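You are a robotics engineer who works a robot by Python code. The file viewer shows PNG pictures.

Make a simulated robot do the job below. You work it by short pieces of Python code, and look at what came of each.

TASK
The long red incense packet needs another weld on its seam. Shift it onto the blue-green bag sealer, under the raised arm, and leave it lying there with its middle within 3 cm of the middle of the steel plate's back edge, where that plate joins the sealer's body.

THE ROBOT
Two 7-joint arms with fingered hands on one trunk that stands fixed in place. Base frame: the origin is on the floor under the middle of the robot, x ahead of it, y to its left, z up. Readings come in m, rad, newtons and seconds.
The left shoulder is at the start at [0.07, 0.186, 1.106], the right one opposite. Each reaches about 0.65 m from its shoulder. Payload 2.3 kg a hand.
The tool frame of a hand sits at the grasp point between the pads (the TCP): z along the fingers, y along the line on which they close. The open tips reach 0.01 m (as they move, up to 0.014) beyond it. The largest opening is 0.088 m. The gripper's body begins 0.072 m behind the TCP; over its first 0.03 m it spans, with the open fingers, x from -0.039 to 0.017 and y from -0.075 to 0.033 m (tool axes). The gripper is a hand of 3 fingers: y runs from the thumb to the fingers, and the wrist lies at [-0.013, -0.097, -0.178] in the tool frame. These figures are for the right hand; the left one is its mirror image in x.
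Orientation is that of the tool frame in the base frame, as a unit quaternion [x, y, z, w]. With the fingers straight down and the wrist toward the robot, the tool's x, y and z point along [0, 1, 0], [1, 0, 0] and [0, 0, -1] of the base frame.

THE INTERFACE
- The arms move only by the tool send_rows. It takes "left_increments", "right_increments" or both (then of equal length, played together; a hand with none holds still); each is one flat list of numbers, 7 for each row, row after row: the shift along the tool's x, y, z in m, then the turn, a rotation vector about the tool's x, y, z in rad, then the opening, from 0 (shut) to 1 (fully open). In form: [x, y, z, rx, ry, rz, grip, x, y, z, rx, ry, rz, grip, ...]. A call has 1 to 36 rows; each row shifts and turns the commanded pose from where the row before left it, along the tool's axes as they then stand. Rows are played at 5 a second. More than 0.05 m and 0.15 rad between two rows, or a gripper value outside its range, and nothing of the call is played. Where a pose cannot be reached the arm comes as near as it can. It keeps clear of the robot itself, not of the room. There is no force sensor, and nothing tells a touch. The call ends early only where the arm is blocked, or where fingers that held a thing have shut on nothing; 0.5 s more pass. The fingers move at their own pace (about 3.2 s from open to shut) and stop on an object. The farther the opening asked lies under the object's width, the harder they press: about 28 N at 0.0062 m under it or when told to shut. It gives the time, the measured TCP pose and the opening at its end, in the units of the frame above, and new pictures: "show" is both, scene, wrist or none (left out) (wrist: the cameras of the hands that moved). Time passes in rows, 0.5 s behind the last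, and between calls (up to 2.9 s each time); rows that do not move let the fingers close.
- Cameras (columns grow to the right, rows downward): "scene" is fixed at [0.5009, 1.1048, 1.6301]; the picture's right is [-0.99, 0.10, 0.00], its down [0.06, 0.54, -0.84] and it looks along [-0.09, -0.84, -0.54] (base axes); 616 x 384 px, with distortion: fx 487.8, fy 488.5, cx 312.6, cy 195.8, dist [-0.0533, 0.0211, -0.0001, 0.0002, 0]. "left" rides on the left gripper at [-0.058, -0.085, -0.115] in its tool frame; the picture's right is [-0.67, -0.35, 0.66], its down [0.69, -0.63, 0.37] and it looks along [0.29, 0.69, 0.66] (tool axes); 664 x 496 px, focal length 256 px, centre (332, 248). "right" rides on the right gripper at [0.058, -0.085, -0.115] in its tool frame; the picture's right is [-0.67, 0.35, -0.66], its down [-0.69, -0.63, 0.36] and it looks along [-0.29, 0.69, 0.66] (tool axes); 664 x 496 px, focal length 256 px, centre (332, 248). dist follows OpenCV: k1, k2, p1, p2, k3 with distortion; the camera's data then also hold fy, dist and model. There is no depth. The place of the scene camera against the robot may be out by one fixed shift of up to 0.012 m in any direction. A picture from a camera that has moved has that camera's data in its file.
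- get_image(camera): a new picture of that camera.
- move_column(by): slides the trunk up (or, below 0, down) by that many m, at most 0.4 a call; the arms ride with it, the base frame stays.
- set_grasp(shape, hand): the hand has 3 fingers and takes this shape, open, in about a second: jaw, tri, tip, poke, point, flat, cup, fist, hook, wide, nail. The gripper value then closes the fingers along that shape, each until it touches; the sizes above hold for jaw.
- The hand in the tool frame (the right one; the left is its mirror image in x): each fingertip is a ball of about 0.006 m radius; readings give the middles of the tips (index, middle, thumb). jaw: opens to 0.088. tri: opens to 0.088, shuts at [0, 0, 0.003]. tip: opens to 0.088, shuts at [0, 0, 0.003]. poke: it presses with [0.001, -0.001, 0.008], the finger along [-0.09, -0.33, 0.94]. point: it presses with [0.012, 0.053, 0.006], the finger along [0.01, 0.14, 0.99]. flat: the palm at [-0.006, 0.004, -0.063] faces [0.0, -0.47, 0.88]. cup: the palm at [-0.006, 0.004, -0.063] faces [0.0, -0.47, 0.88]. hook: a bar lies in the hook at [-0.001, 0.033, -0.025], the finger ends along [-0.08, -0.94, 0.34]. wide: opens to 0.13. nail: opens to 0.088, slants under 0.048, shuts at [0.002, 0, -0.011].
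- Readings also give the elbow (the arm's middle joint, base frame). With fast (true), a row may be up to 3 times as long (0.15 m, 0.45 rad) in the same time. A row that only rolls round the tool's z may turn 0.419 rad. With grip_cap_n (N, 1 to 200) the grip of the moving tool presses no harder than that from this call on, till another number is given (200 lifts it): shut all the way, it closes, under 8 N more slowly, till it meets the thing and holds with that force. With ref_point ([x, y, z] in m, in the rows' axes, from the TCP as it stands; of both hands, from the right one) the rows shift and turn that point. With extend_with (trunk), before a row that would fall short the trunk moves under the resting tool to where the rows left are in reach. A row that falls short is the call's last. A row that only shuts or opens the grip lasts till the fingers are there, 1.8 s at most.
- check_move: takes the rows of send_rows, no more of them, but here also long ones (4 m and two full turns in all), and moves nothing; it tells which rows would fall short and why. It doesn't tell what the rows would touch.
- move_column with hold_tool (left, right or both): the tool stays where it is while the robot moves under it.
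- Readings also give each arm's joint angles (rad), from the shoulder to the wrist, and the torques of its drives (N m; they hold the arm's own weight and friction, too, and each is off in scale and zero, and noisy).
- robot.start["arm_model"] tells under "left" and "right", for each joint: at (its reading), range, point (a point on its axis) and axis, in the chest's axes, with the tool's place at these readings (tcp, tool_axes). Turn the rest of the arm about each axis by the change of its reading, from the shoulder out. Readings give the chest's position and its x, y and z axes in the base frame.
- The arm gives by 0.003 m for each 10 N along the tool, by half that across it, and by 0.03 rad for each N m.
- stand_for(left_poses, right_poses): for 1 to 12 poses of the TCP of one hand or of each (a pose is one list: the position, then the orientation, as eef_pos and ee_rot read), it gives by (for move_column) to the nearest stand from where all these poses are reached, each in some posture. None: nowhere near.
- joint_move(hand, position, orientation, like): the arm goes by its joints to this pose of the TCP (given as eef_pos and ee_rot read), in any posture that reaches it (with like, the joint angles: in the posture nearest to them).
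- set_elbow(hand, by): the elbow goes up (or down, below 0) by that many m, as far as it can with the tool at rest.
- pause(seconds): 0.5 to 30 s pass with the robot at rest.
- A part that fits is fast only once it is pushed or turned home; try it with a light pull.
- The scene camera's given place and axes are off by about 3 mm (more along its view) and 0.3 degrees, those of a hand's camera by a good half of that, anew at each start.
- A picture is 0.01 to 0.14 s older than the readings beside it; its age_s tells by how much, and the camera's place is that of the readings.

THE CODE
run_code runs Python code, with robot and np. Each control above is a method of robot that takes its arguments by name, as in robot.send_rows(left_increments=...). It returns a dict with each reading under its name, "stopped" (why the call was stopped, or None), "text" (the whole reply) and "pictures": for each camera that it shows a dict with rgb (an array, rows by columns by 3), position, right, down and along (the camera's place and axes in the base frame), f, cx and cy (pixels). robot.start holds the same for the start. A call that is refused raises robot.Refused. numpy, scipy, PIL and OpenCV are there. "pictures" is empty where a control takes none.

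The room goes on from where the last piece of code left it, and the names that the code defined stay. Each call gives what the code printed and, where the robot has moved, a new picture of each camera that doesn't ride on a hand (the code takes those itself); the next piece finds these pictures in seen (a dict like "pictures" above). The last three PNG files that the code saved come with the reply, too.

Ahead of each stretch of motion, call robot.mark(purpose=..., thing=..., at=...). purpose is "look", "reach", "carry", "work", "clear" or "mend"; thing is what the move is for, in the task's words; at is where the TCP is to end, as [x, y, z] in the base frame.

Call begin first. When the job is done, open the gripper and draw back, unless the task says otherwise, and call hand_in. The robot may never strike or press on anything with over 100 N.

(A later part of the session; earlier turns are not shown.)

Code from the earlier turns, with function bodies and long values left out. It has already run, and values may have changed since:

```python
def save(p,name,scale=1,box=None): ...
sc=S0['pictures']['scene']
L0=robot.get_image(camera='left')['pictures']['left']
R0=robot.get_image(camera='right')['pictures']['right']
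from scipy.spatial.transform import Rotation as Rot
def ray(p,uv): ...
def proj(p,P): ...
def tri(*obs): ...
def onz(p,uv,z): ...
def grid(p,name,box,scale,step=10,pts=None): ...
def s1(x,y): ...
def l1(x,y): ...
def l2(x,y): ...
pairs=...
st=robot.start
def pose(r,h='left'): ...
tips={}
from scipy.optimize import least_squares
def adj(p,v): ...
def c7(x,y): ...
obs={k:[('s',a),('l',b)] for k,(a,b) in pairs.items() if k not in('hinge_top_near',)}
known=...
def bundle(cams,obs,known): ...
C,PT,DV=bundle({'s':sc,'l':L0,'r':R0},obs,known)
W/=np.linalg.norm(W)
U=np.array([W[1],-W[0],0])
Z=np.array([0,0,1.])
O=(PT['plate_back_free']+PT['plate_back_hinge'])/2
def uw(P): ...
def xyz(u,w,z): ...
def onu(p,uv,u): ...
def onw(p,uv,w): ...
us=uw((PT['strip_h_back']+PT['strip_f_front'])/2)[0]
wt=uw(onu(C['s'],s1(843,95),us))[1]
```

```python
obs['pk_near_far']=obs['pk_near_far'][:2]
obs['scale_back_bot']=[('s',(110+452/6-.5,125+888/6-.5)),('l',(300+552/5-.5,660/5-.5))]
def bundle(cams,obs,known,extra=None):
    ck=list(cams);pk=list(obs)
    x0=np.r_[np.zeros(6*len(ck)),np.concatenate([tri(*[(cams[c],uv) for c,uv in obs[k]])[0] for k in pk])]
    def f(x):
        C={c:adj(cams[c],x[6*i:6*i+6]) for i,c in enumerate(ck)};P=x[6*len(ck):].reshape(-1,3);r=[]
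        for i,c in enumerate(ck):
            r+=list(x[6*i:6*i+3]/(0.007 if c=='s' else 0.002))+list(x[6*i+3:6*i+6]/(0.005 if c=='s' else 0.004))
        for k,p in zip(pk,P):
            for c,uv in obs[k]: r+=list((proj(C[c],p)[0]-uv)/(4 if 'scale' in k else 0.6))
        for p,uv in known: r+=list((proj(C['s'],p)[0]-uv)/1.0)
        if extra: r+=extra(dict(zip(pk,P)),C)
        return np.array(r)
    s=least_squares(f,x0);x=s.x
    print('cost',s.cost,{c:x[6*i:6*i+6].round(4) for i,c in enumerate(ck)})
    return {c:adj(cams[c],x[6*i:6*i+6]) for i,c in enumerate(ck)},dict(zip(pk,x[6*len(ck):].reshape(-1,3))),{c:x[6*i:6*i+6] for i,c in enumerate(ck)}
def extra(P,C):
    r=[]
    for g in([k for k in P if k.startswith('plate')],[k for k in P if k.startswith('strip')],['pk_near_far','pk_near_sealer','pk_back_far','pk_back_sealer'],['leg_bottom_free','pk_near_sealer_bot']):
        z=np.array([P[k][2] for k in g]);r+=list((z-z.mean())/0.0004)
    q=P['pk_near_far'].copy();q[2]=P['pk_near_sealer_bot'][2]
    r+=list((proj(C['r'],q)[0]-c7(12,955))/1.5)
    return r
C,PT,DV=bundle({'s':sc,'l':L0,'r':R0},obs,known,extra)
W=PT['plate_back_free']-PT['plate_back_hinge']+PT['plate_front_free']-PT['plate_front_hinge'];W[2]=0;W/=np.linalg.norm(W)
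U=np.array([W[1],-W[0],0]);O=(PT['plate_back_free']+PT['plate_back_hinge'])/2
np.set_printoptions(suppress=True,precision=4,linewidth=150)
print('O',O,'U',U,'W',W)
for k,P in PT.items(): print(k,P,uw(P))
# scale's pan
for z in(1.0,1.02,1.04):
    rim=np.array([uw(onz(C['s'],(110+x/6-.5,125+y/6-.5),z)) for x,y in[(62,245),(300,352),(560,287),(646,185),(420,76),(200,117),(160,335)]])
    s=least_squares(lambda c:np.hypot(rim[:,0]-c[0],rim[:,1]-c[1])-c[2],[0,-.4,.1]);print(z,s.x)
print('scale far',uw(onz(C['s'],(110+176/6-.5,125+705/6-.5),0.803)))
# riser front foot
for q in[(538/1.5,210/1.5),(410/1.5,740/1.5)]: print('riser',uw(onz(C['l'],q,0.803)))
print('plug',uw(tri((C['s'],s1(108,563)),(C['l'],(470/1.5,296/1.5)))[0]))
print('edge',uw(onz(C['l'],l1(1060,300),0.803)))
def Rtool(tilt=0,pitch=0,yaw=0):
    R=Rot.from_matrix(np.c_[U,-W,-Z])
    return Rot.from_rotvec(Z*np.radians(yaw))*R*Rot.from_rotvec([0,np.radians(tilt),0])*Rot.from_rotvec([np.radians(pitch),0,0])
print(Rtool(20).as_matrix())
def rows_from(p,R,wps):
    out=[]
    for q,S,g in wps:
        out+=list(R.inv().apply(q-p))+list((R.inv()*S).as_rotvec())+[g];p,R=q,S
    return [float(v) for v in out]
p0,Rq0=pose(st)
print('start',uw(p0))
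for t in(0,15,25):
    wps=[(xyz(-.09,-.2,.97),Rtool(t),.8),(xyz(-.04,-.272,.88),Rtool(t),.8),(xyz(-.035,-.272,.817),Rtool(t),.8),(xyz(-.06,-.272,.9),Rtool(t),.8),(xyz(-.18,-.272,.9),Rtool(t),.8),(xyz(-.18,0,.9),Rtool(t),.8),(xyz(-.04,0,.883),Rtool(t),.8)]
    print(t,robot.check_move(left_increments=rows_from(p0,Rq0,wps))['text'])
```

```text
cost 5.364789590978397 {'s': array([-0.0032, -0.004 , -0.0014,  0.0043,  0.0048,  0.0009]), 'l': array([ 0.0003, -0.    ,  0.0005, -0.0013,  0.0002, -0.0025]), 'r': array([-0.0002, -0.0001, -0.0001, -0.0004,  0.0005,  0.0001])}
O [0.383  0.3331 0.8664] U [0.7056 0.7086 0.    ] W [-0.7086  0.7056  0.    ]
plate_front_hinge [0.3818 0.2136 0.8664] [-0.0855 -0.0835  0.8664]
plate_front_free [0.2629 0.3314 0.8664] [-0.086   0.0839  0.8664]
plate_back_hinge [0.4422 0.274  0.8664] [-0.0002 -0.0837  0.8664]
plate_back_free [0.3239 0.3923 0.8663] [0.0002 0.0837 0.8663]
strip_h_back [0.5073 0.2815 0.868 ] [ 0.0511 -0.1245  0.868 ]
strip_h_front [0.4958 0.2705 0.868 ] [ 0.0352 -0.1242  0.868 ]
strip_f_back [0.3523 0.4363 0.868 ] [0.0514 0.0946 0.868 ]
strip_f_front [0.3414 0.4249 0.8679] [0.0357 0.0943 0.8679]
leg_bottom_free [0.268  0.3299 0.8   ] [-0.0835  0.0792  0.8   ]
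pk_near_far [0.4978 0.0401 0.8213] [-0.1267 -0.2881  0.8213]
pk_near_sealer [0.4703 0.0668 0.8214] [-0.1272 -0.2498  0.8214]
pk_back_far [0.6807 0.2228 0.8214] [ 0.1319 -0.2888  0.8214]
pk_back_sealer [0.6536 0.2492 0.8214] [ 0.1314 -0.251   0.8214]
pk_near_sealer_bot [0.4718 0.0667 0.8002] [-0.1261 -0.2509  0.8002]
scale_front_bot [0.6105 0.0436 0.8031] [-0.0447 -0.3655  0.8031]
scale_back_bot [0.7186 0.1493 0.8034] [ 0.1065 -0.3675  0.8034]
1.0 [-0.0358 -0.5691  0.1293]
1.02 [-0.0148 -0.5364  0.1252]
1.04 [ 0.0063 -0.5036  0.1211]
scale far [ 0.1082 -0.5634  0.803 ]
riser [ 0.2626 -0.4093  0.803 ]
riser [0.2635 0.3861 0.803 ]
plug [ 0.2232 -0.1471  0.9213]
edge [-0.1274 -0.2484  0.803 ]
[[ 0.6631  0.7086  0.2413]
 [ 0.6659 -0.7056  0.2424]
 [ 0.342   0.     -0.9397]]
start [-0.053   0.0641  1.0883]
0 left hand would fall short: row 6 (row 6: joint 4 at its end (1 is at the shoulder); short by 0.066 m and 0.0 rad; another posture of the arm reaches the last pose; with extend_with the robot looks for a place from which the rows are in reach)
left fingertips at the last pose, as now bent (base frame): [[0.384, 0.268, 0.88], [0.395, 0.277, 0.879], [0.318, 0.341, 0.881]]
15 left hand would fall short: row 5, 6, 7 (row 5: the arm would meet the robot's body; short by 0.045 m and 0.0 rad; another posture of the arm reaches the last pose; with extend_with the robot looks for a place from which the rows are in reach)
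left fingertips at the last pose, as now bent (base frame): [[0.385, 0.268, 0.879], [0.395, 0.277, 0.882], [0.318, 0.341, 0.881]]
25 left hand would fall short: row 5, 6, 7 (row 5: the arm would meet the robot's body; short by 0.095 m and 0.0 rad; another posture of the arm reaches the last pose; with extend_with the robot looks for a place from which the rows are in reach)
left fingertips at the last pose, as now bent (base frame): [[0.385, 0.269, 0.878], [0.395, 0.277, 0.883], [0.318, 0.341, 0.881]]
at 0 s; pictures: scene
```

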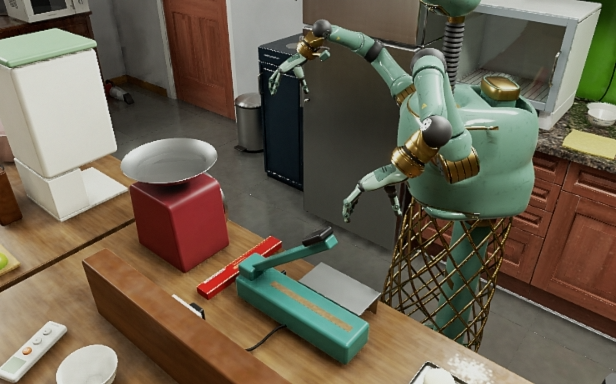

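```python
from scipy.interpolate import CubicSpline,PchipInterpolator
TILT=12
def path(keys,n,ease=True):
    # keys: u,w,z,tilt,yaw,grip
    K=np.array(keys,float)
    d=np.sqrt((np.diff(K[:,:3],axis=0)**2).sum(1)+(np.radians(np.diff(K[:,4]))*0.15)**2)
    s=np.r_[0,np.cumsum(d)];s/=s[-1]
    f=PchipInterpolator(s,K)
    t=np.linspace(0,1,400);v=np.minimum(1,np.minimum(t/0.2,(1-t)/0.25))+0.12;c=np.r_[0,np.cumsum((v[1:]+v[:-1])/2)];c/=c[-1]
    return f(np.interp(np.arange(1,n+1)/n,t,c))
def wp(A): return [(xyz(*a[:3]),Rtool(a[3],0,a[4]),float(np.clip(a[5],0,1))) for a in A]
yaw0=np.degrees((Rq0*Rtool().inv()).as_rotvec()[2]);print(yaw0)
s0=uw(p0)
reach=[[*s0,0,yaw0,1],[-.09,-.04,1.06,3,32,.92],[-.08,-.19,.975,9,10,.8],[-.042,-.262,.905,TILT,0,.74],[-.034,-.2694,.87,TILT,0,.74]]
A=path(reach,18)
print(robot.check_move(left_increments=rows_from(p0,Rq0,wp(A)))['text'])
for Y in(0,-15,-25,-35):
    k=Y/-25
    carry=[[-.023,-.2694,.817,TILT,0,0],[-.04,-.2694,.86,TILT,0,0],[-.10,-.255,.895,TILT,Y*.3,0],[-.15,-.2,.90,TILT,Y*.7,0],[-.155,-.13,.90,TILT,Y,0],[-.15,-.09+.06*k,.90,TILT,Y,0],[-.10,-.03+.03*k,.90,TILT,Y*.5,0],[-.03,0,.89,TILT,0,0],[-.03,0,.883,TILT,0,0],[-.1,0,.96,TILT,0,0]]
    print(Y,robot.check_move(left_increments=rows_from(p0,Rq0,wp(np.r_[A,carry])))['text'])
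```

```text
44.87850651520218
left hand would fall short: row 4, 5 (row 4: the arm would meet the robot's body; short by 0.004 m and 0.0 rad; another posture of the arm reaches the last pose; with extend_with the robot looks for a place from which the rows are in reach)
left fingertips at the last pose, as now bent (base frame): [[0.58, 0.082, 0.867], [0.59, 0.091, 0.869], [0.513, 0.155, 0.868]]
0 left hand would fall short: row 4, 5, 6, 7, 8 (row 4: the arm would meet the robot's body; short by 0.004 m and 0.0 rad; another posture of the arm reaches the last pose; with extend_with the robot looks for a place from which the rows are in reach)
left fingertips at the last pose, as now bent (base frame): [[0.342, 0.225, 0.956], [0.352, 0.235, 0.958], [0.275, 0.299, 0.958]]
-15 left hand would fall short: row 4, 5, 6, 7, 8 (row 4: the arm would meet the robot's body; short by 0.004 m and 0.0 rad; another posture of the arm reaches the last pose; with extend_with the robot looks for a place from which the rows are in reach)
left fingertips at the last pose, as now bent (base frame): [[0.342, 0.225, 0.956], [0.352, 0.235, 0.958], [0.275, 0.299, 0.958]]
-25 left hand would fall short: row 4, 5, 6, 7, 8 (row 4: the arm would meet the robot's body; short by 0.004 m and 0.0 rad; another posture of the arm reaches the last pose; with extend_with the robot looks for a place from which the rows are in reach)
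left fingertips at the last pose, as now bent (base frame): [[0.342, 0.225, 0.956], [0.352, 0.235, 0.958], [0.275, 0.299, 0.958]]
-35 left hand would fall short: row 4, 5, 6, 7, 8 (row 4: the arm would meet the robot's body; short by 0.004 m and 0.0 rad; another posture of the arm reaches the last pose; with extend_with the robot looks for a place from which the rows are in reach)
left fingertips at the last pose, as now bent (base frame): [[0.342, 0.225, 0.956], [0.352, 0.235, 0.958], [0.275, 0.299, 0.958]]
at 0 s; pictures: scene
```

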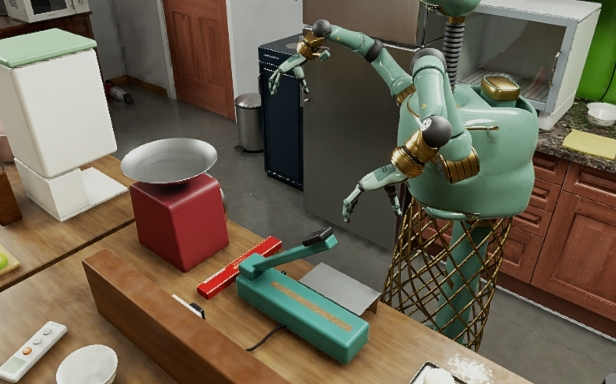

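```python
AM=st['arm_model']['left'];qat=np.array(AM['at']);rng=np.array(AM['range']);pts0=np.array(AM['point']);ax0=np.array(AM['axis']);ax0/=np.linalg.norm(ax0,axis=1)[:,None]
CP=np.array(st['chest position']);CA=np.array(st['chest axes']).T
def fk(q):
    R=np.eye(3);t=np.zeros(3);P=[]
    for i in range(7):
        P.append(R@pts0[i]+t)
        Ri=Rot.from_rotvec(ax0[i]*(q[i]-qat[i])).as_matrix()
        t=R@(pts0[i]-Ri@pts0[i])+t;R=R@Ri
    return CP+CA@(R@np.array(AM['tcp'])+t),Rot.from_matrix(CA@R@np.array(AM['tool_axes']).T),CP+np.array(P)@CA.T
def ik(p,R,q0,wq=0.002):
    def f(q):
        a,B,_=fk(q);return np.r_[a-p,0.2*(B*R.inv()).as_rotvec(),wq*(q-q0)]
    s=least_squares(f,np.clip(q0,rng[:,0]+1e-3,rng[:,1]-1e-3),bounds=(rng[:,0],rng[:,1]));return s.x,np.linalg.norm(s.fun[:6])
q=np.array(st['left_joint angles']);print(fk(q)[0],p0)
for (p,R,g),a in zip(wp(np.r_[A,carry]),np.r_[A,carry]):
    q,e=ik(p,R,q);P=fk(q)[2];print(a[:5].round(3),q.round(2),round(e,4),'elb',P[3].round(3),'wr',P[5].round(3))
rs=np.random.RandomState(0)
for a in([-.023,-.2694,.817,TILT,0,0],[-.15,-.03,.90,TILT,-25,0],[-.03,0,.883,TILT,0,0]):
    p,R,g=wp([a])[0];print(a);out=[]
    for i in range(25):
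        q,e=ik(p,R,rs.uniform(rng[:,0],rng[:,1]),0.0005)
        if e<0.001: out.append((fk(q)[2][3][2],q,fk(q)[2][3]))
    for z,q,el in sorted(out,key=lambda x:x[0]): print('  ',q.round(2),el.round(3))
```

```text
[0.2951 0.3424 1.0884] [0.3002 0.3408 1.0883]
[-0.056  0.058  1.087  0.161 44.132] [ 2.78 -0.27 -1.24  2.07 -1.99  1.2   1.5 ] 0.0 elb [0.158 0.147 1.315] wr [0.206 0.347 1.265]
[-0.063  0.044  1.085  0.503 42.573] [ 2.78 -0.32 -1.21  2.11 -1.97  1.2   1.49] 0.0 elb [0.157 0.135 1.313] wr [0.211 0.335 1.263]
[-0.073  0.024  1.08   1.044 40.172] [ 2.78 -0.39 -1.16  2.15 -1.93  1.19  1.48] 0.0 elb [0.157 0.119 1.308] wr [0.219 0.316 1.258]
[-0.083 -0.002  1.073  1.795 36.952] [ 2.89 -0.4  -0.95  2.2  -1.95  1.06  1.53] 0.0 elb [0.136 0.114 1.314] wr [0.231 0.293 1.251]
[-0.089 -0.029  1.064  2.631 33.494] [ 2.94 -0.4  -0.79  2.21 -1.93  0.96  1.54] 0.0 elb [0.129 0.112 1.316] wr [0.246 0.273 1.242]
[-0.09  -0.055  1.054  3.529 29.904] [ 2.92 -0.4  -0.68  2.19 -1.87  0.9   1.53] 0.0 elb [0.136 0.11  1.313] wr [0.266 0.257 1.232]
[-0.089 -0.082  1.042  4.53  26.071] [ 2.87 -0.4  -0.58  2.15 -1.81  0.85  1.49] 0.0 elb [0.147 0.108 1.309] wr [0.286 0.242 1.22 ]
[-0.088 -0.109  1.028  5.596 22.111] [ 2.8  -0.4  -0.51  2.09 -1.74  0.81  1.45] 0.0 elb [0.161 0.107 1.302] wr [0.307 0.227 1.206]
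[-0.086 -0.135  1.013  6.685 18.164] [ 2.72 -0.4  -0.45  2.02 -1.67  0.77  1.4 ] 0.0 elb [0.176 0.106 1.294] wr [0.328 0.213 1.191]
[-0.084 -0.16   0.996  7.75  14.369] [ 2.63 -0.4  -0.4   1.94 -1.62  0.74  1.35] 0.0 elb [0.192 0.105 1.283] wr [0.348 0.2   1.174]
[-0.081 -0.184  0.98   8.75  10.868] [ 2.54 -0.4  -0.37  1.84 -1.58  0.71  1.31] 0.0 elb [0.209 0.105 1.27 ] wr [0.368 0.188 1.157]
[-0.075 -0.207  0.962  9.756  7.426] [ 2.43 -0.39 -0.35  1.73 -1.57  0.68  1.28] 0.0 elb [0.226 0.106 1.255] wr [0.389 0.178 1.14 ]
[-0.064 -0.231  0.944 10.865  3.728] [ 2.3  -0.37 -0.36  1.55 -1.59  0.67  1.29] 0.0 elb [0.246 0.112 1.234] wr [0.415 0.173 1.121]
[-0.051 -0.251  0.924 11.715  0.932] [ 2.16 -0.33 -0.39  1.37 -1.63  0.67  1.31] 0.0 elb [0.264 0.119 1.21 ] wr [0.439 0.17  1.101]
[-0.042 -0.262  0.906 11.999  0.002] [ 2.05 -0.31 -0.4   1.25 -1.65  0.65  1.34] 0.0 elb [0.275 0.125 1.19 ] wr [0.453 0.17  1.083]
[-0.038 -0.266  0.889 12.     0.   ] [ 1.98 -0.29 -0.41  1.17 -1.65  0.63  1.35] 0.0 elb [0.281 0.129 1.175] wr [0.459 0.169 1.066]
[-0.035 -0.269  0.877 12.     0.   ] [ 1.93 -0.28 -0.41  1.12 -1.65  0.62  1.34] 0.0 elb [0.285 0.131 1.164] wr [0.463 0.17  1.053]
[-0.034 -0.269  0.87  12.     0.   ] [ 1.9  -0.27 -0.41  1.1  -1.64  0.61  1.34] 0.0 elb [0.287 0.133 1.158] wr [0.464 0.17  1.047]
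[-0.023 -0.269  0.817 12.     0.   ] [ 1.68 -0.2  -0.42  0.88 -1.65  0.56  1.34] 0.0 elb [0.296 0.149 1.11 ] wr [0.472 0.178 0.994]
[-0.04  -0.269  0.86  12.     0.   ] [ 1.89 -0.28 -0.38  1.12 -1.61  0.58  1.29] 0.0 elb [0.287 0.132 1.156] wr [0.46  0.166 1.037]
[ -0.1    -0.255   0.895  12.    -10.5  ] [ 2.17 -0.36 -0.25  1.51 -1.49  0.66  0.97] 0.0 elb [0.261 0.111 1.21 ] wr [0.418 0.148 1.072]
[ -0.15  -0.2    0.9   12.   -24.5 ] [ 2.35 -0.34 -0.2   1.9  -1.4   0.82  0.52] 0.0 elb [0.24  0.114 1.243] wr [0.362 0.168 1.077]
[ -0.155  -0.13    0.9    12.    -35.   ] [ 2.39 -0.2  -0.31  2.1  -1.54  0.96  0.2 ] 0.0 elb [0.24  0.148 1.256] wr [0.325 0.223 1.077]
[ -0.15   -0.006   0.9    12.    -35.   ] [ 2.44  0.09 -0.67  2.34 -1.78  1.06 -0.19] 0.0 elb [0.23  0.221 1.268] wr [0.24  0.314 1.077]
[ -0.1     0.012   0.9    12.    -17.5  ] [ 2.42  0.18 -0.77  2.24 -1.68  1.05 -0.04] 0.0 elb [0.228 0.243 1.263] wr [0.237 0.345 1.077]
[-0.03  0.    0.89 12.    0.  ] [ 2.33  0.23 -0.7   2.01 -1.52  0.95  0.25] 0.0 elb [0.241 0.252 1.245] wr [0.276 0.363 1.067]
[-0.03   0.     0.883 12.     0.   ] [ 2.31  0.24 -0.69  2.01 -1.49  0.94  0.22] 0.0 elb [0.243 0.255 1.24 ] wr [0.276 0.363 1.06 ]
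[-0.1   0.    0.96 12.    0.  ] [ 2.68 -0.06 -0.81  2.39 -1.63  0.99  0.33] 0.0 elb [0.187 0.189 1.304] wr [0.227 0.313 1.137]
[-0.023, -0.2694, 0.817, 12, 0, 0]
   [ 0.95 -0.26 -2.57  0.88 -0.13  1.19  1.97] [0.263 0.139 0.991]
   [1.42 0.38 1.27 0.88 1.72 0.53 2.76] [0.286 0.251 1.066]
   [ 1.44  0.38  1.22  0.88 -1.38 -0.51 -0.39] [0.287 0.25  1.069]
   [ 1.44  0.38  1.21  0.88 -1.37 -0.51 -0.39] [0.287 0.25  1.07 ]
   [ 1.46  0.37  1.17  0.88 -1.32 -0.49 -0.4 ] [0.288 0.249 1.073]
   [ 1.46  0.37  1.16  0.88 -1.32 -0.49 -0.4 ] [0.288 0.249 1.073]
   [1.5  0.35 1.06 0.88 1.93 0.45 2.72] [0.29  0.246 1.079]
   [ 1.57 -0.35 -0.86  0.88 -1.27  0.76  1.38] [0.29  0.124 1.091]
   [1.57 0.31 0.86 0.88 2.21 0.37 2.61] [0.293 0.238 1.091]
   [ 1.61  0.26  0.71  0.88 -0.68 -0.33 -0.66] [0.295 0.231 1.098]
   [ 1.61  0.26  0.71  0.88 -0.67 -0.32 -0.67] [0.295 0.231 1.098]
   [1.63 0.24 0.64 0.88 2.61 0.31 2.4 ] [0.296 0.227 1.102]
   [1.64 0.23 0.61 0.88 2.69 0.3  2.35] [0.296 0.225 1.103]
   [1.66 0.2  0.53 0.88 2.86 0.29 2.24] [0.297 0.221 1.106]
   [ 1.7   0.12  0.33  0.88  0.25 -0.29 -1.25] [0.298 0.206 1.113]
   [ 1.71 -0.11 -0.2   0.88  1.24 -0.46 -1.76] [0.298 0.165 1.116]
   [ 1.72  0.03  0.12  0.88  0.72 -0.33 -1.53] [0.299 0.191 1.117]
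[-0.15, -0.03, 0.9, 12, -25, 0]
   [-0.68  1.42 -2.57  2.4   1.58  0.93  2.54] [0.071 0.414 1.078]
   [-0.68  1.42 -2.57  2.4   1.58  0.93  2.54] [0.071 0.414 1.078]
   [-0.68  1.42 -2.57  2.4  -1.56 -0.93 -0.6 ] [0.071 0.414 1.078]
   [-1.03  1.47 -2.25  2.4   1.6   0.86  2.54] [0.072 0.415 1.092]
   [ 1.75  1.65  1.24  2.4  -1.53 -0.82 -0.61] [0.074 0.416 1.1  ]
   [1.73 1.65 1.25 2.4  1.61 0.82 2.54] [0.074 0.416 1.1  ]
   [1.46 1.65 1.51 2.4  1.62 0.79 2.53] [0.074 0.416 1.104]
   [ 1.2   1.65  1.76  2.4  -1.51 -0.77 -0.61] [0.075 0.416 1.109]
   [ 1.2   1.65  1.77  2.4  -1.51 -0.77 -0.61] [0.075 0.416 1.109]
   [1.12 1.65 1.84 2.4  1.63 0.76 2.53] [0.075 0.416 1.11 ]
   [1.01 1.65 1.95 2.4  1.63 0.75 2.53] [0.076 0.416 1.112]
   [0.7  1.67 2.24 2.4  1.65 0.72 2.53] [0.077 0.415 1.119]
   [0.67 1.67 2.26 2.4  1.65 0.72 2.53] [0.077 0.415 1.12 ]
   [ 0.46  1.7   2.46  2.4  -1.48 -0.68 -0.62] [0.079 0.415 1.127]
   [0.34 1.72 2.57 2.4  1.68 0.65 2.52] [0.08  0.414 1.133]
   [ 2.05 -0.4  -0.95  2.4  -1.38  1.62 -0.06] [0.269 0.114 1.195]
   [ 2.55  0.17 -0.51  2.4  -1.61  0.82 -0.13] [0.212 0.235 1.28 ]
[-0.03, 0, 0.883, 12, 0, 0]
   [2.97 2.06 0.34 2.01 1.35 1.23 2.53] [0.073 0.391 1.003]
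   [ 2.89  1.97  0.34  2.01 -1.74 -1.13 -0.59] [0.07  0.4   1.022]
   [ 1.36 -0.25 -1.56  2.01 -0.8   2.01  0.67] [0.292 0.151 1.058]
   [-0.7   1.42 -2.57  2.01 -1.59 -0.84 -0.56] [0.071 0.414 1.078]
   [-0.82  1.45 -2.46  2.01  1.57  0.81  2.58] [0.071 0.415 1.084]
   [2.1  1.67 0.87 2.01 1.59 0.77 2.58] [0.072 0.415 1.091]
   [-1.15  1.48 -2.17  2.01 -1.54 -0.76 -0.56] [0.073 0.415 1.094]
   [ 1.09  1.65  1.82  2.01 -1.5  -0.68 -0.56] [0.076 0.416 1.109]
   [ 1.04  1.65  1.86  2.01 -1.49 -0.67 -0.56] [0.076 0.416 1.11 ]
   [0.84 1.66 2.05 2.01 1.66 0.65 2.57] [0.077 0.416 1.114]
   [0.3  1.71 2.53 2.01 1.72 0.57 2.56] [0.082 0.414 1.129]
   [ 0.25  1.72  2.57  2.01 -1.41 -0.56 -0.59] [0.083 0.414 1.132]
   [0.25 1.72 2.57 2.01 1.73 0.56 2.55] [0.083 0.414 1.132]
   [0.25 1.72 2.57 2.01 1.73 0.56 2.55] [0.083 0.414 1.132]
   [ 2.97  1.19 -0.34  2.01  2.08  0.3   2.34] [0.104 0.401 1.179]
   [ 2.06  0.01 -0.9   2.01 -1.32  1.3   0.29] [0.278 0.205 1.202]
   [ 2.78  0.94 -0.36  2.01  0.28 -0.17 -2.  ] [0.135 0.375 1.219]
   [ 2.17  0.1  -0.81  2.01 -1.39  1.16  0.25] [0.265 0.225 1.221]
   [ 2.57  0.61 -0.48  2.01 -1.81  0.48  0.28] [0.185 0.325 1.248]
at 0 s; pictures: none, as the robot has not moved
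```

```python
cands={
'a':[[*s0,0,yaw0,1],[-.065,-.03,1.03,3,20,.92],[-.06,-.17,.96,9,3,.8],[-.04,-.26,.905,TILT,0,.74],[-.034,-.2694,.87,TILT,0,.74]],
'b':[[*s0,0,yaw0,1],[-.07,-.01,1.02,3,20,.92],[-.065,-.15,.955,9,3,.8],[-.04,-.26,.905,TILT,0,.74],[-.034,-.2694,.87,TILT,0,.74]],
}
for n,k in cands.items():
    A=path(k,18)
    print(n,robot.check_move(left_increments=rows_from(p0,Rq0,wp(A)))['text'])
    for Y in(0,-15,-25,-35):
        k=Y/-25
        carry=[[-.023,-.2694,.817,TILT,0,0],[-.04,-.2694,.86,TILT,0,0],[-.10,-.255,.895,TILT,Y*.3,0],[-.15,-.2,.90,TILT,Y*.7,0],[-.155,-.13,.90,TILT,Y,0],[-.14,-.1+.06*k,.90,TILT,Y,0],[-.09,-.03+.025*k,.90,TILT,Y*.5,0],[-.03,0,.89,TILT,0,0],[-.03,0,.883,TILT,0,0],[-.08,0,.96,TILT,0,0]]
        print('  ',Y,robot.check_move(left_increments=rows_from(p0,Rq0,wp(np.r_[A,carry])))['text'])
```

```text
a every row is in reach
left fingertips at the last pose, as now bent (base frame): [[0.58, 0.082, 0.867], [0.59, 0.091, 0.869], [0.513, 0.155, 0.869]]
   0 every row is in reach
left fingertips at the last pose, as now bent (base frame): [[0.356, 0.24, 0.956], [0.367, 0.249, 0.958], [0.289, 0.313, 0.958]]
   -15 every row is in reach
left fingertips at the last pose, as now bent (base frame): [[0.356, 0.24, 0.956], [0.367, 0.249, 0.958], [0.289, 0.313, 0.958]]
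   -25 every row is in reach
left fingertips at the last pose, as now bent (base frame): [[0.356, 0.24, 0.956], [0.367, 0.249, 0.958], [0.289, 0.313, 0.958]]
   -35 every row is in reach
left fingertips at the last pose, as now bent (base frame): [[0.356, 0.24, 0.956], [0.367, 0.249, 0.958], [0.289, 0.313, 0.958]]
b every row is in reach
left fingertips at the last pose, as now bent (base frame): [[0.58, 0.082, 0.867], [0.591, 0.091, 0.869], [0.513, 0.155, 0.868]]
   0 every row is in reach
left fingertips at the last pose, as now bent (base frame): [[0.356, 0.24, 0.956], [0.367, 0.249, 0.958], [0.29, 0.313, 0.958]]
   -15 every row is in reach
left fingertips at the last pose, as now bent (base frame): [[0.356, 0.24, 0.956], [0.367, 0.249, 0.958], [0.29, 0.313, 0.958]]
   -25 every row is in reach
left fingertips at the last pose, as now bent (base frame): [[0.356, 0.24, 0.956], [0.367, 0.249, 0.958], [0.289, 0.313, 0.958]]
   -35 every row is in reach
left fingertips at the last pose, as now bent (base frame): [[0.356, 0.24, 0.956], [0.367, 0.249, 0.958], [0.29, 0.313, 0.958]]
at 0 s; pictures: scene
```

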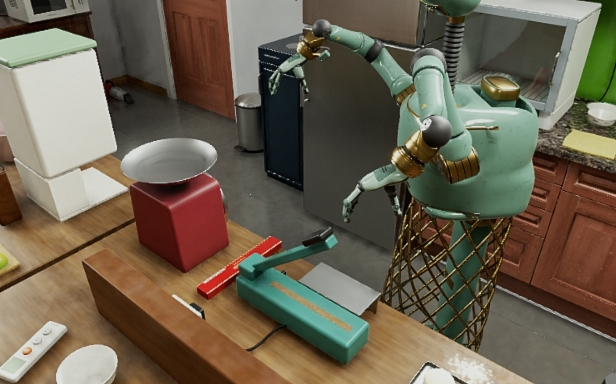

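```python
A=path(cands['b'],18)
robot.mark(purpose='reach',thing='long red incense packet',at=[float(v) for v in xyz(-.023,-.2694,.816)])
r1=robot.send_rows(left_increments=rows_from(p0,Rq0,wp(A)),show='both')
print(r1['text']);cmd=wp(A)[-1]
print(uw(pose(r1)[0]),(pose(r1)[1]*cmd[1].inv()).as_rotvec())
L1=robot.get_image(camera='left')['pictures']['left']
grid(L1,'a.png',(0,0,664,496),2,step=50,pts=proj(L1,np.array(list(PT.values()))))
S1=robot.get_image(camera='scene')['pictures']['scene']
grid(S1,'b.png',(170,130,410,375),4)
```

```text
t: 4.8
left_eef_pos: [0.5505, 0.1198, 0.8683]
left_ee_rot: [0.919, 0.38, 0.097, -0.038]
left_width: 0.0659
left_shape: jaw
left_fingertips: [[-0.0047, 0.0391, 0.0045], [0.0088, 0.0388, 0.0035], [0.0, -0.0388, 0.0023]]
left_joint angles: [1.957, -0.208, -0.278, 1.166, -1.705, 0.534, 1.272]
left_joint torques: [9.64, 0.74, -0.7, -2.58, 0.23, 0.03, 0.01]
left_elbow: [0.2868, 0.1453, 1.1676]
right_eef_pos: [0.4217, -0.2901, 1.1034]
right_ee_rot: [0.707, 0.707, -0.001, -0.001]
right_width: 0.0876
right_shape: jaw
right_fingertips: [[0.0052, 0.0489, 0.0015], [-0.0082, 0.0498, 0.0032], [-0.0006, -0.0505, 0.0016]]
right_joint angles: [2.503, 1.14, 1.162, 1.689, 1.67, 1.408, -2.623]
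right_joint torques: [5.04, -2.65, 2.81, -0.77, -0.11, -0.34, 0.06]
right_elbow: [0.1487, -0.3849, 1.1938]
left joints allow a turn about the tool's z of: [0.524, -0.524]
trunk travel left (down, up): [-0.664, 0.176]
chest position: [0.0056, -0.0023, 1.1047]
chest axes: [[1.0, 0.0, -0.0053], [0.0, 1.0, 0.0019], [0.0053, -0.0019, 1.0]]
[-0.033  -0.2692  0.8683] [-0.0033 -0.0022 -0.0038]
at 5 s; pictures: scene, a.png, b.png
```

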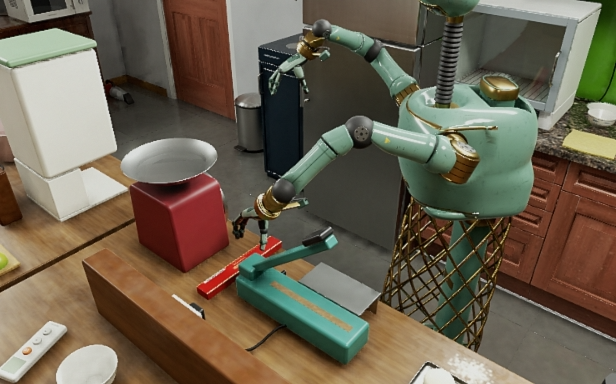

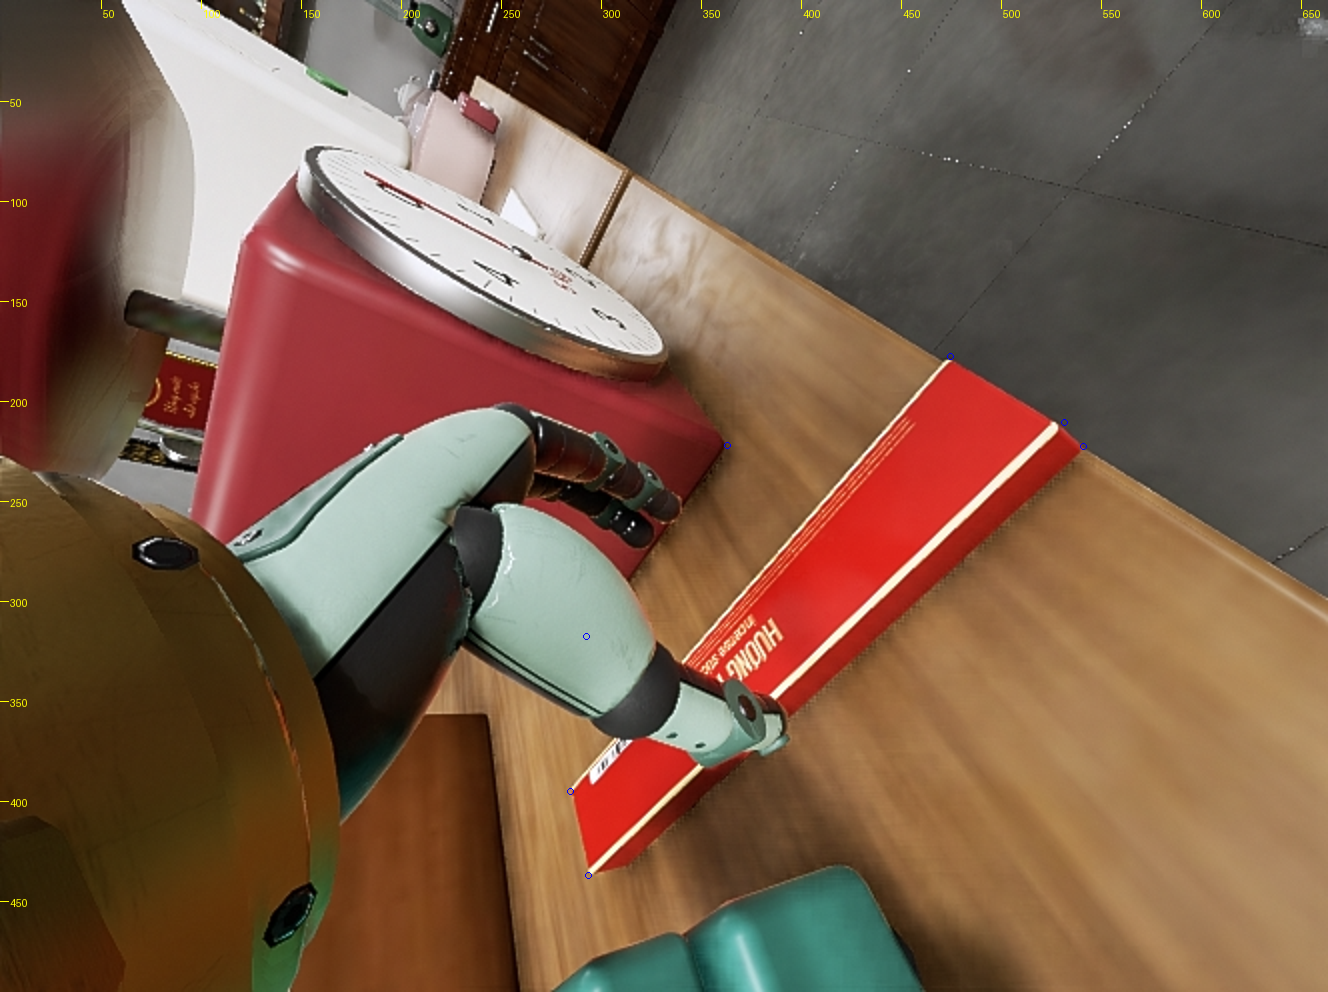

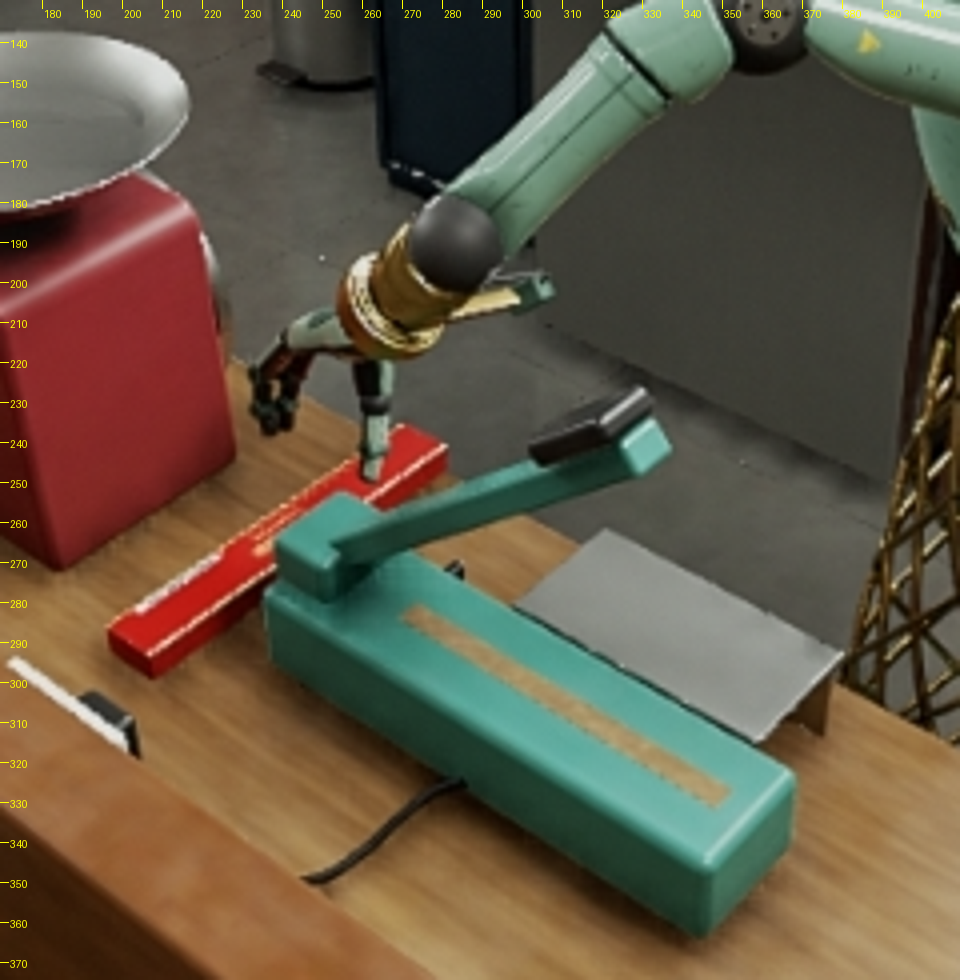

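```python
A=path([[-.034,-.2694,.87,TILT,0,.74],[-.021,-.2696,.8165,TILT,0,.66]],5)
A=np.r_[A,[[-.021,-.2696,.8165,TILT,0,0]]]
r2=robot.send_rows(left_increments=rows_from(cmd[0],cmd[1],wp(A)),grip_cap_n=20,show='both');cmd=wp(A)[-1]
print(r2['text'])
print(uw(pose(r2)[0]),(pose(r2)[1]*cmd[1].inv()).as_rotvec())
p,R=pose(r2);print([uw(t) for t in p+R.apply(r2['left_fingertips'])])
L2=robot.get_image(camera='left')['pictures']['left']
grid(L2,'a.png',(0,0,664,496),2,step=50,pts=proj(L2,np.array(list(PT.values()))))
S2=robot.get_image(camera='scene')['pictures']['scene']
grid(S2,'b.png',(170,170,350,320),6)
```

```text
t: 7.9
left_eef_pos: [0.5578, 0.1277, 0.8158]
left_ee_rot: [0.919, 0.38, 0.096, -0.039]
left_width: 0.0313
left_shape: jaw
left_fingertips: [[-0.0037, 0.0216, 0.0033], [0.0092, 0.0223, 0.0028], [0.0005, -0.025, 0.0026]]
left_joint angles: [1.738, -0.155, -0.291, 0.962, -1.691, 0.504, 1.251]
left_joint torques: [9.86, 0.24, -0.6, -3.29, 0.25, 0.07, 0.03]
left_elbow: [0.2954, 0.1564, 1.1198]
right_eef_pos: [0.4218, -0.2902, 1.1034]
right_ee_rot: [0.707, 0.707, -0.001, -0.001]
right_width: 0.0876
right_shape: jaw
right_fingertips: [[0.0052, 0.0489, 0.0015], [-0.0082, 0.0498, 0.0032], [-0.0006, -0.0505, 0.0016]]
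right_joint angles: [2.503, 1.141, 1.162, 1.691, 1.67, 1.408, -2.623]
right_joint torques: [4.9, -2.79, 2.64, -1.0, -0.09, -0.34, 0.05]
right_elbow: [0.1458, -0.3833, 1.1927]
left joints allow a turn about the tool's z of: [0.349, -0.175]
trunk travel left (down, up): [-0.664, 0.176]
chest position: [0.0059, -0.0023, 1.1047]
chest axes: [[1.0, 0.0, -0.0055], [0.0, 1.0, 0.0019], [0.0055, -0.0019, 1.0]]
[-0.0223 -0.2688  0.8158] [-0.0022  0.0004 -0.0035]
[array([-0.0253, -0.2904,  0.8118]), array([-0.0128, -0.2911,  0.815 ]), array([-0.0211, -0.2438,  0.8133])]
at 8 s; pictures: scene, a.png, b.png
```

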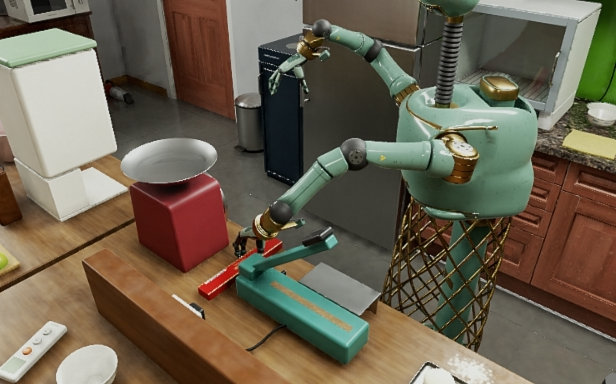

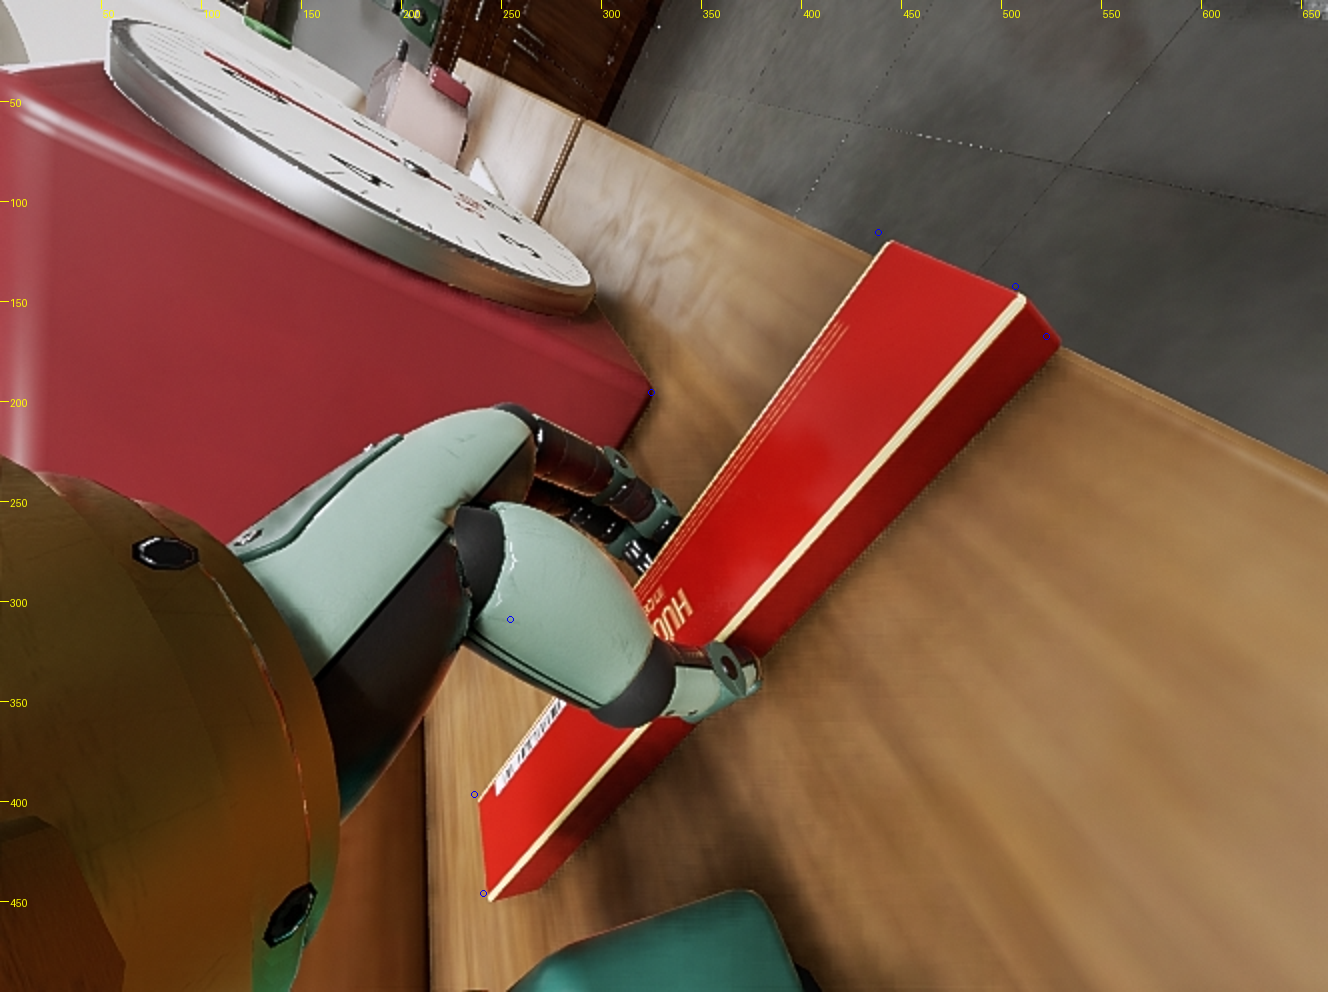

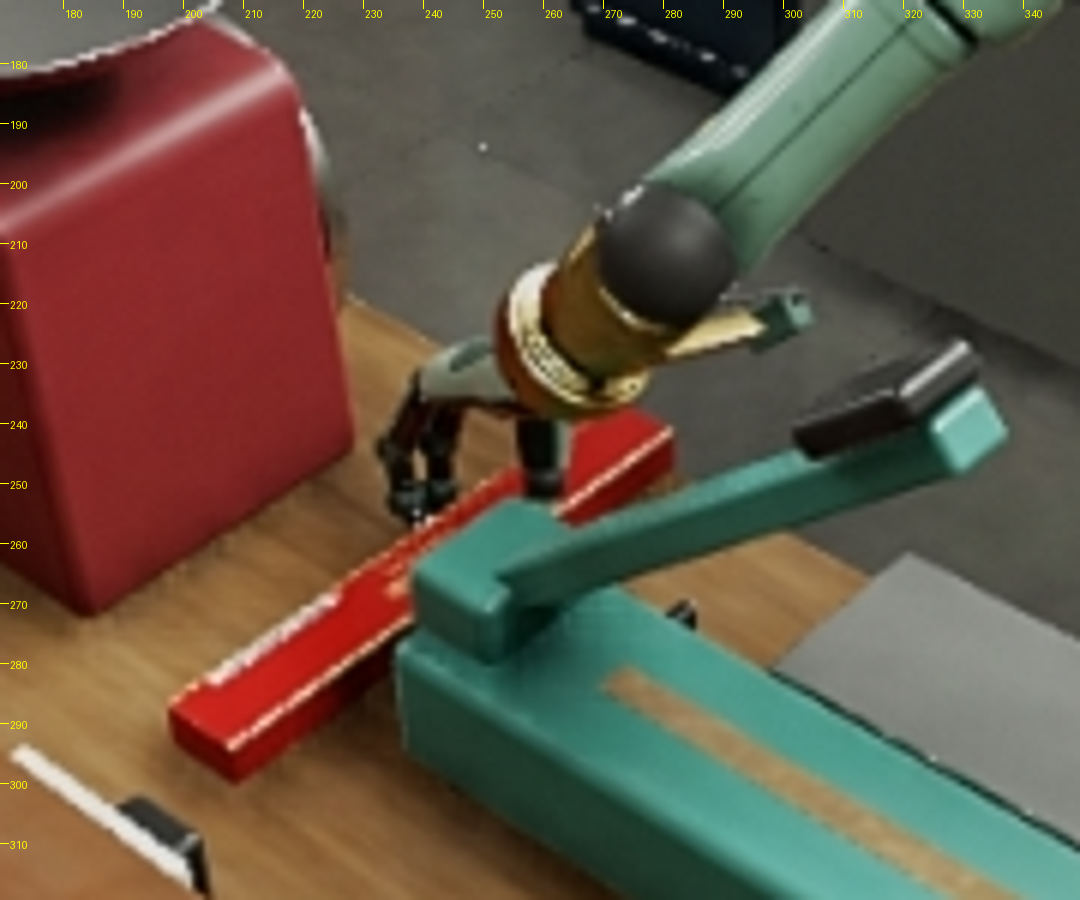

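```python
pg,Rg=pose(r2)
g=np.array([[u,w,z] for u in np.linspace(-.127,.132,27) for w in np.linspace(-.2865,-.248,4) for z in(.8,.8214)])
PK=Rg.inv().apply(np.array([xyz(*a) for a in g])-pg)
def boxd(P,lo,hi): return np.linalg.norm(np.maximum(0,np.maximum(np.array(lo)-P,P-np.array(hi))),axis=1).min()
def clear(p,R):
    P=np.array([uw(x) for x in p+R.apply(PK)])
    a=np.array([.218,.181]);La=np.linalg.norm(a);a/=La;d=P[:,1:]-[-.18,.885]
    Q=np.c_[P[:,0],d@a,d@[-a[1],a[0]]]
    return np.array([boxd(P,[0,-.21,.8],[.087,.117,.868]),boxd(P,[.012,-.205,.8],[.075,-.155,.902]),boxd(Q,[.03,0,-.012],[.056,La,.012]),boxd(P,[-.086,-.084,.8],[0,.084,.8664]),boxd(P,[-.06,-.57,.8],[.11,-.363,1])])
Y=-10
keys=[[-.021,-.2696,.8165,TILT,0,0],[-.028,-.2696,.85,TILT,0,0],[-.075,-.266,.888,TILT,Y*.2,0],[-.135,-.24,.905,TILT,Y*.7,0],[-.162,-.18,.908,TILT,Y,0],[-.157,-.11,.908,TILT,Y,0],[-.125,-.05,.906,TILT,Y*.8,0],[-.07,-.012,.903,TILT,Y*.3,0],[-.028,-.002,.897,TILT,0,0]]
AC=path(keys,26)
for a,(p,R,_) in zip(AC,wp(AC)): print(a[:5].round(3),clear(p,R).round(3))
print(robot.check_move(left_increments=rows_from(cmd[0],cmd[1],wp(AC)))['text'])
```

```text
[-0.021 -0.27   0.821 12.     0.   ] [0.038 0.043 0.09  0.165 0.076]
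[-0.022 -0.27   0.83  12.     0.   ] [0.038 0.043 0.084 0.165 0.076]
[-0.025 -0.27   0.842 12.     0.   ] [0.038 0.043 0.076 0.165 0.076]
[-0.031 -0.27   0.856 12.    -0.047] [0.038 0.043 0.069 0.165 0.076]
[-0.045 -0.269  0.871 12.    -0.565] [0.038 0.043 0.063 0.164 0.076]
[-0.066 -0.267  0.884 12.    -1.55 ] [0.038 0.043 0.061 0.162 0.075]
[-0.087 -0.264  0.893 12.    -2.763] [0.038 0.042 0.061 0.159 0.075]
[-0.109 -0.256  0.899 12.    -4.581] [0.037 0.039 0.059 0.153 0.078]
[-0.129 -0.245  0.904 12.    -6.42 ] [0.035 0.034 0.054 0.145 0.084]
[-0.143 -0.231  0.906 12.    -7.827] [0.03  0.026 0.046 0.134 0.094]
[-0.155 -0.209  0.907 12.    -9.167] [0.024 0.014 0.039 0.117 0.112]
[-0.162 -0.186  0.908 12.    -9.957] [0.025 0.018 0.036 0.096 0.134]
[ -0.162  -0.163   0.908  12.    -10.   ] [0.025 0.018 0.036 0.075 0.156]
[ -0.16   -0.14    0.908  12.    -10.   ] [0.025 0.019 0.035 0.053 0.18 ]
[ -0.158  -0.116   0.908  12.    -10.   ] [0.025 0.02  0.032 0.035 0.203]
[-0.153 -0.094  0.908 12.    -9.835] [0.024 0.023 0.031 0.026 0.225]
[-0.142 -0.073  0.907 12.    -9.168] [0.024 0.041 0.024 0.025 0.249]
[-0.128 -0.054  0.906 12.    -8.234] [0.023 0.062 0.024 0.024 0.27 ]
[-0.113 -0.038  0.905 12.    -7.004] [0.022 0.081 0.036 0.023 0.289]
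[-0.095 -0.024  0.905 12.    -5.223] [0.021 0.1   0.048 0.022 0.308]
[-0.077 -0.015  0.904 12.    -3.583] [0.02  0.113 0.058 0.021 0.321]
[-0.062 -0.009  0.902 12.    -2.378] [0.019 0.123 0.065 0.02  0.33 ]
[-0.049 -0.006  0.901 12.    -1.448] [0.017 0.129 0.07  0.018 0.336]
[-0.039 -0.004  0.899 12.    -0.748] [0.015 0.133 0.074 0.017 0.34 ]
[-0.032 -0.002  0.898 12.    -0.268] [0.014 0.135 0.076 0.015 0.343]
[-0.028 -0.002  0.897 12.     0.   ] [0.013 0.135 0.077 0.015 0.343]
every row is in reach
left fingertips at the last pose, as now bent (base frame): [[0.376, 0.296, 0.892], [0.385, 0.304, 0.895], [0.346, 0.331, 0.893]]
at 8 s; pictures: scene
```

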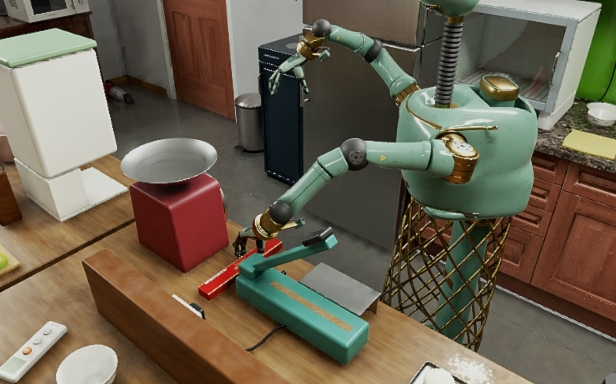

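```python
robot.mark(purpose='carry',thing='long red incense packet',at=[float(v) for v in xyz(-.028,-.002,.884)])
A=path([[-.021,-.2696,.8165,TILT,0,0],[-.028,-.2696,.85,TILT,0,0],[-.075,-.266,.888,TILT,Y*.2,0]],6)
r3=robot.send_rows(left_increments=rows_from(cmd[0],cmd[1],wp(A)),show='both');cmd=wp(A)[-1]
print(r3['text'])
def look(r,box=(170,150,410,375),s=5):
    p,R=pose(r);print(uw(p),(R*cmd[1].inv()).as_rotvec())
    cor=p+R.apply(PK.reshape(27,4,2,3)[[0,-1]][:,[0,-1]].reshape(-1,3))
    L=robot.get_image(camera='left')['pictures']['left'];S=robot.get_image(camera='scene')['pictures']['scene']
    grid(L,'a.png',(0,0,664,496),2,step=50,pts=proj(L,cor))
    grid(S,'b.png',box,s,pts=proj(C['s'],cor))
    return L,S
L3,S3=look(r3)
```

```text
t: 9.5
left_eef_pos: [0.5188, 0.0916, 0.8868]
left_ee_rot: [0.924, 0.367, 0.1, -0.039]
left_width: 0.0308
left_shape: jaw
left_fingertips: [[-0.005, 0.0211, 0.0028], [0.0092, 0.0223, 0.0028], [-0.0005, -0.0243, 0.0027]]
left_joint angles: [2.142, -0.206, -0.082, 1.431, -1.648, 0.398, 1.096]
left_joint torques: [8.58, 0.32, -0.72, -3.34, 0.11, 0.19, 0.03]
left_elbow: [0.271, 0.1408, 1.205]
right_eef_pos: [0.4219, -0.2902, 1.1033]
right_ee_rot: [0.707, 0.707, -0.001, -0.001]
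right_width: 0.0876
right_shape: jaw
right_fingertips: [[0.0052, 0.0489, 0.0015], [-0.0082, 0.0498, 0.0032], [-0.0006, -0.0505, 0.0016]]
right_joint angles: [2.501, 1.138, 1.162, 1.689, 1.67, 1.407, -2.621]
right_joint torques: [4.67, -2.83, 2.83, -1.06, -0.1, -0.33, 0.05]
right_elbow: [0.1465, -0.3876, 1.1938]
left joints allow a turn about the tool's z of: [0.698, -0.175]
trunk travel left (down, up): [-0.664, 0.176]
chest position: [0.0055, -0.0026, 1.105]
chest axes: [[1.0, 0.0, -0.0052], [0.0, 1.0, 0.0021], [0.0052, -0.0021, 1.0]]
[-0.0754 -0.2666  0.8868] [ 0.0029 -0.005   0.0034]
at 10 s; pictures: scene, a.png, b.png
```

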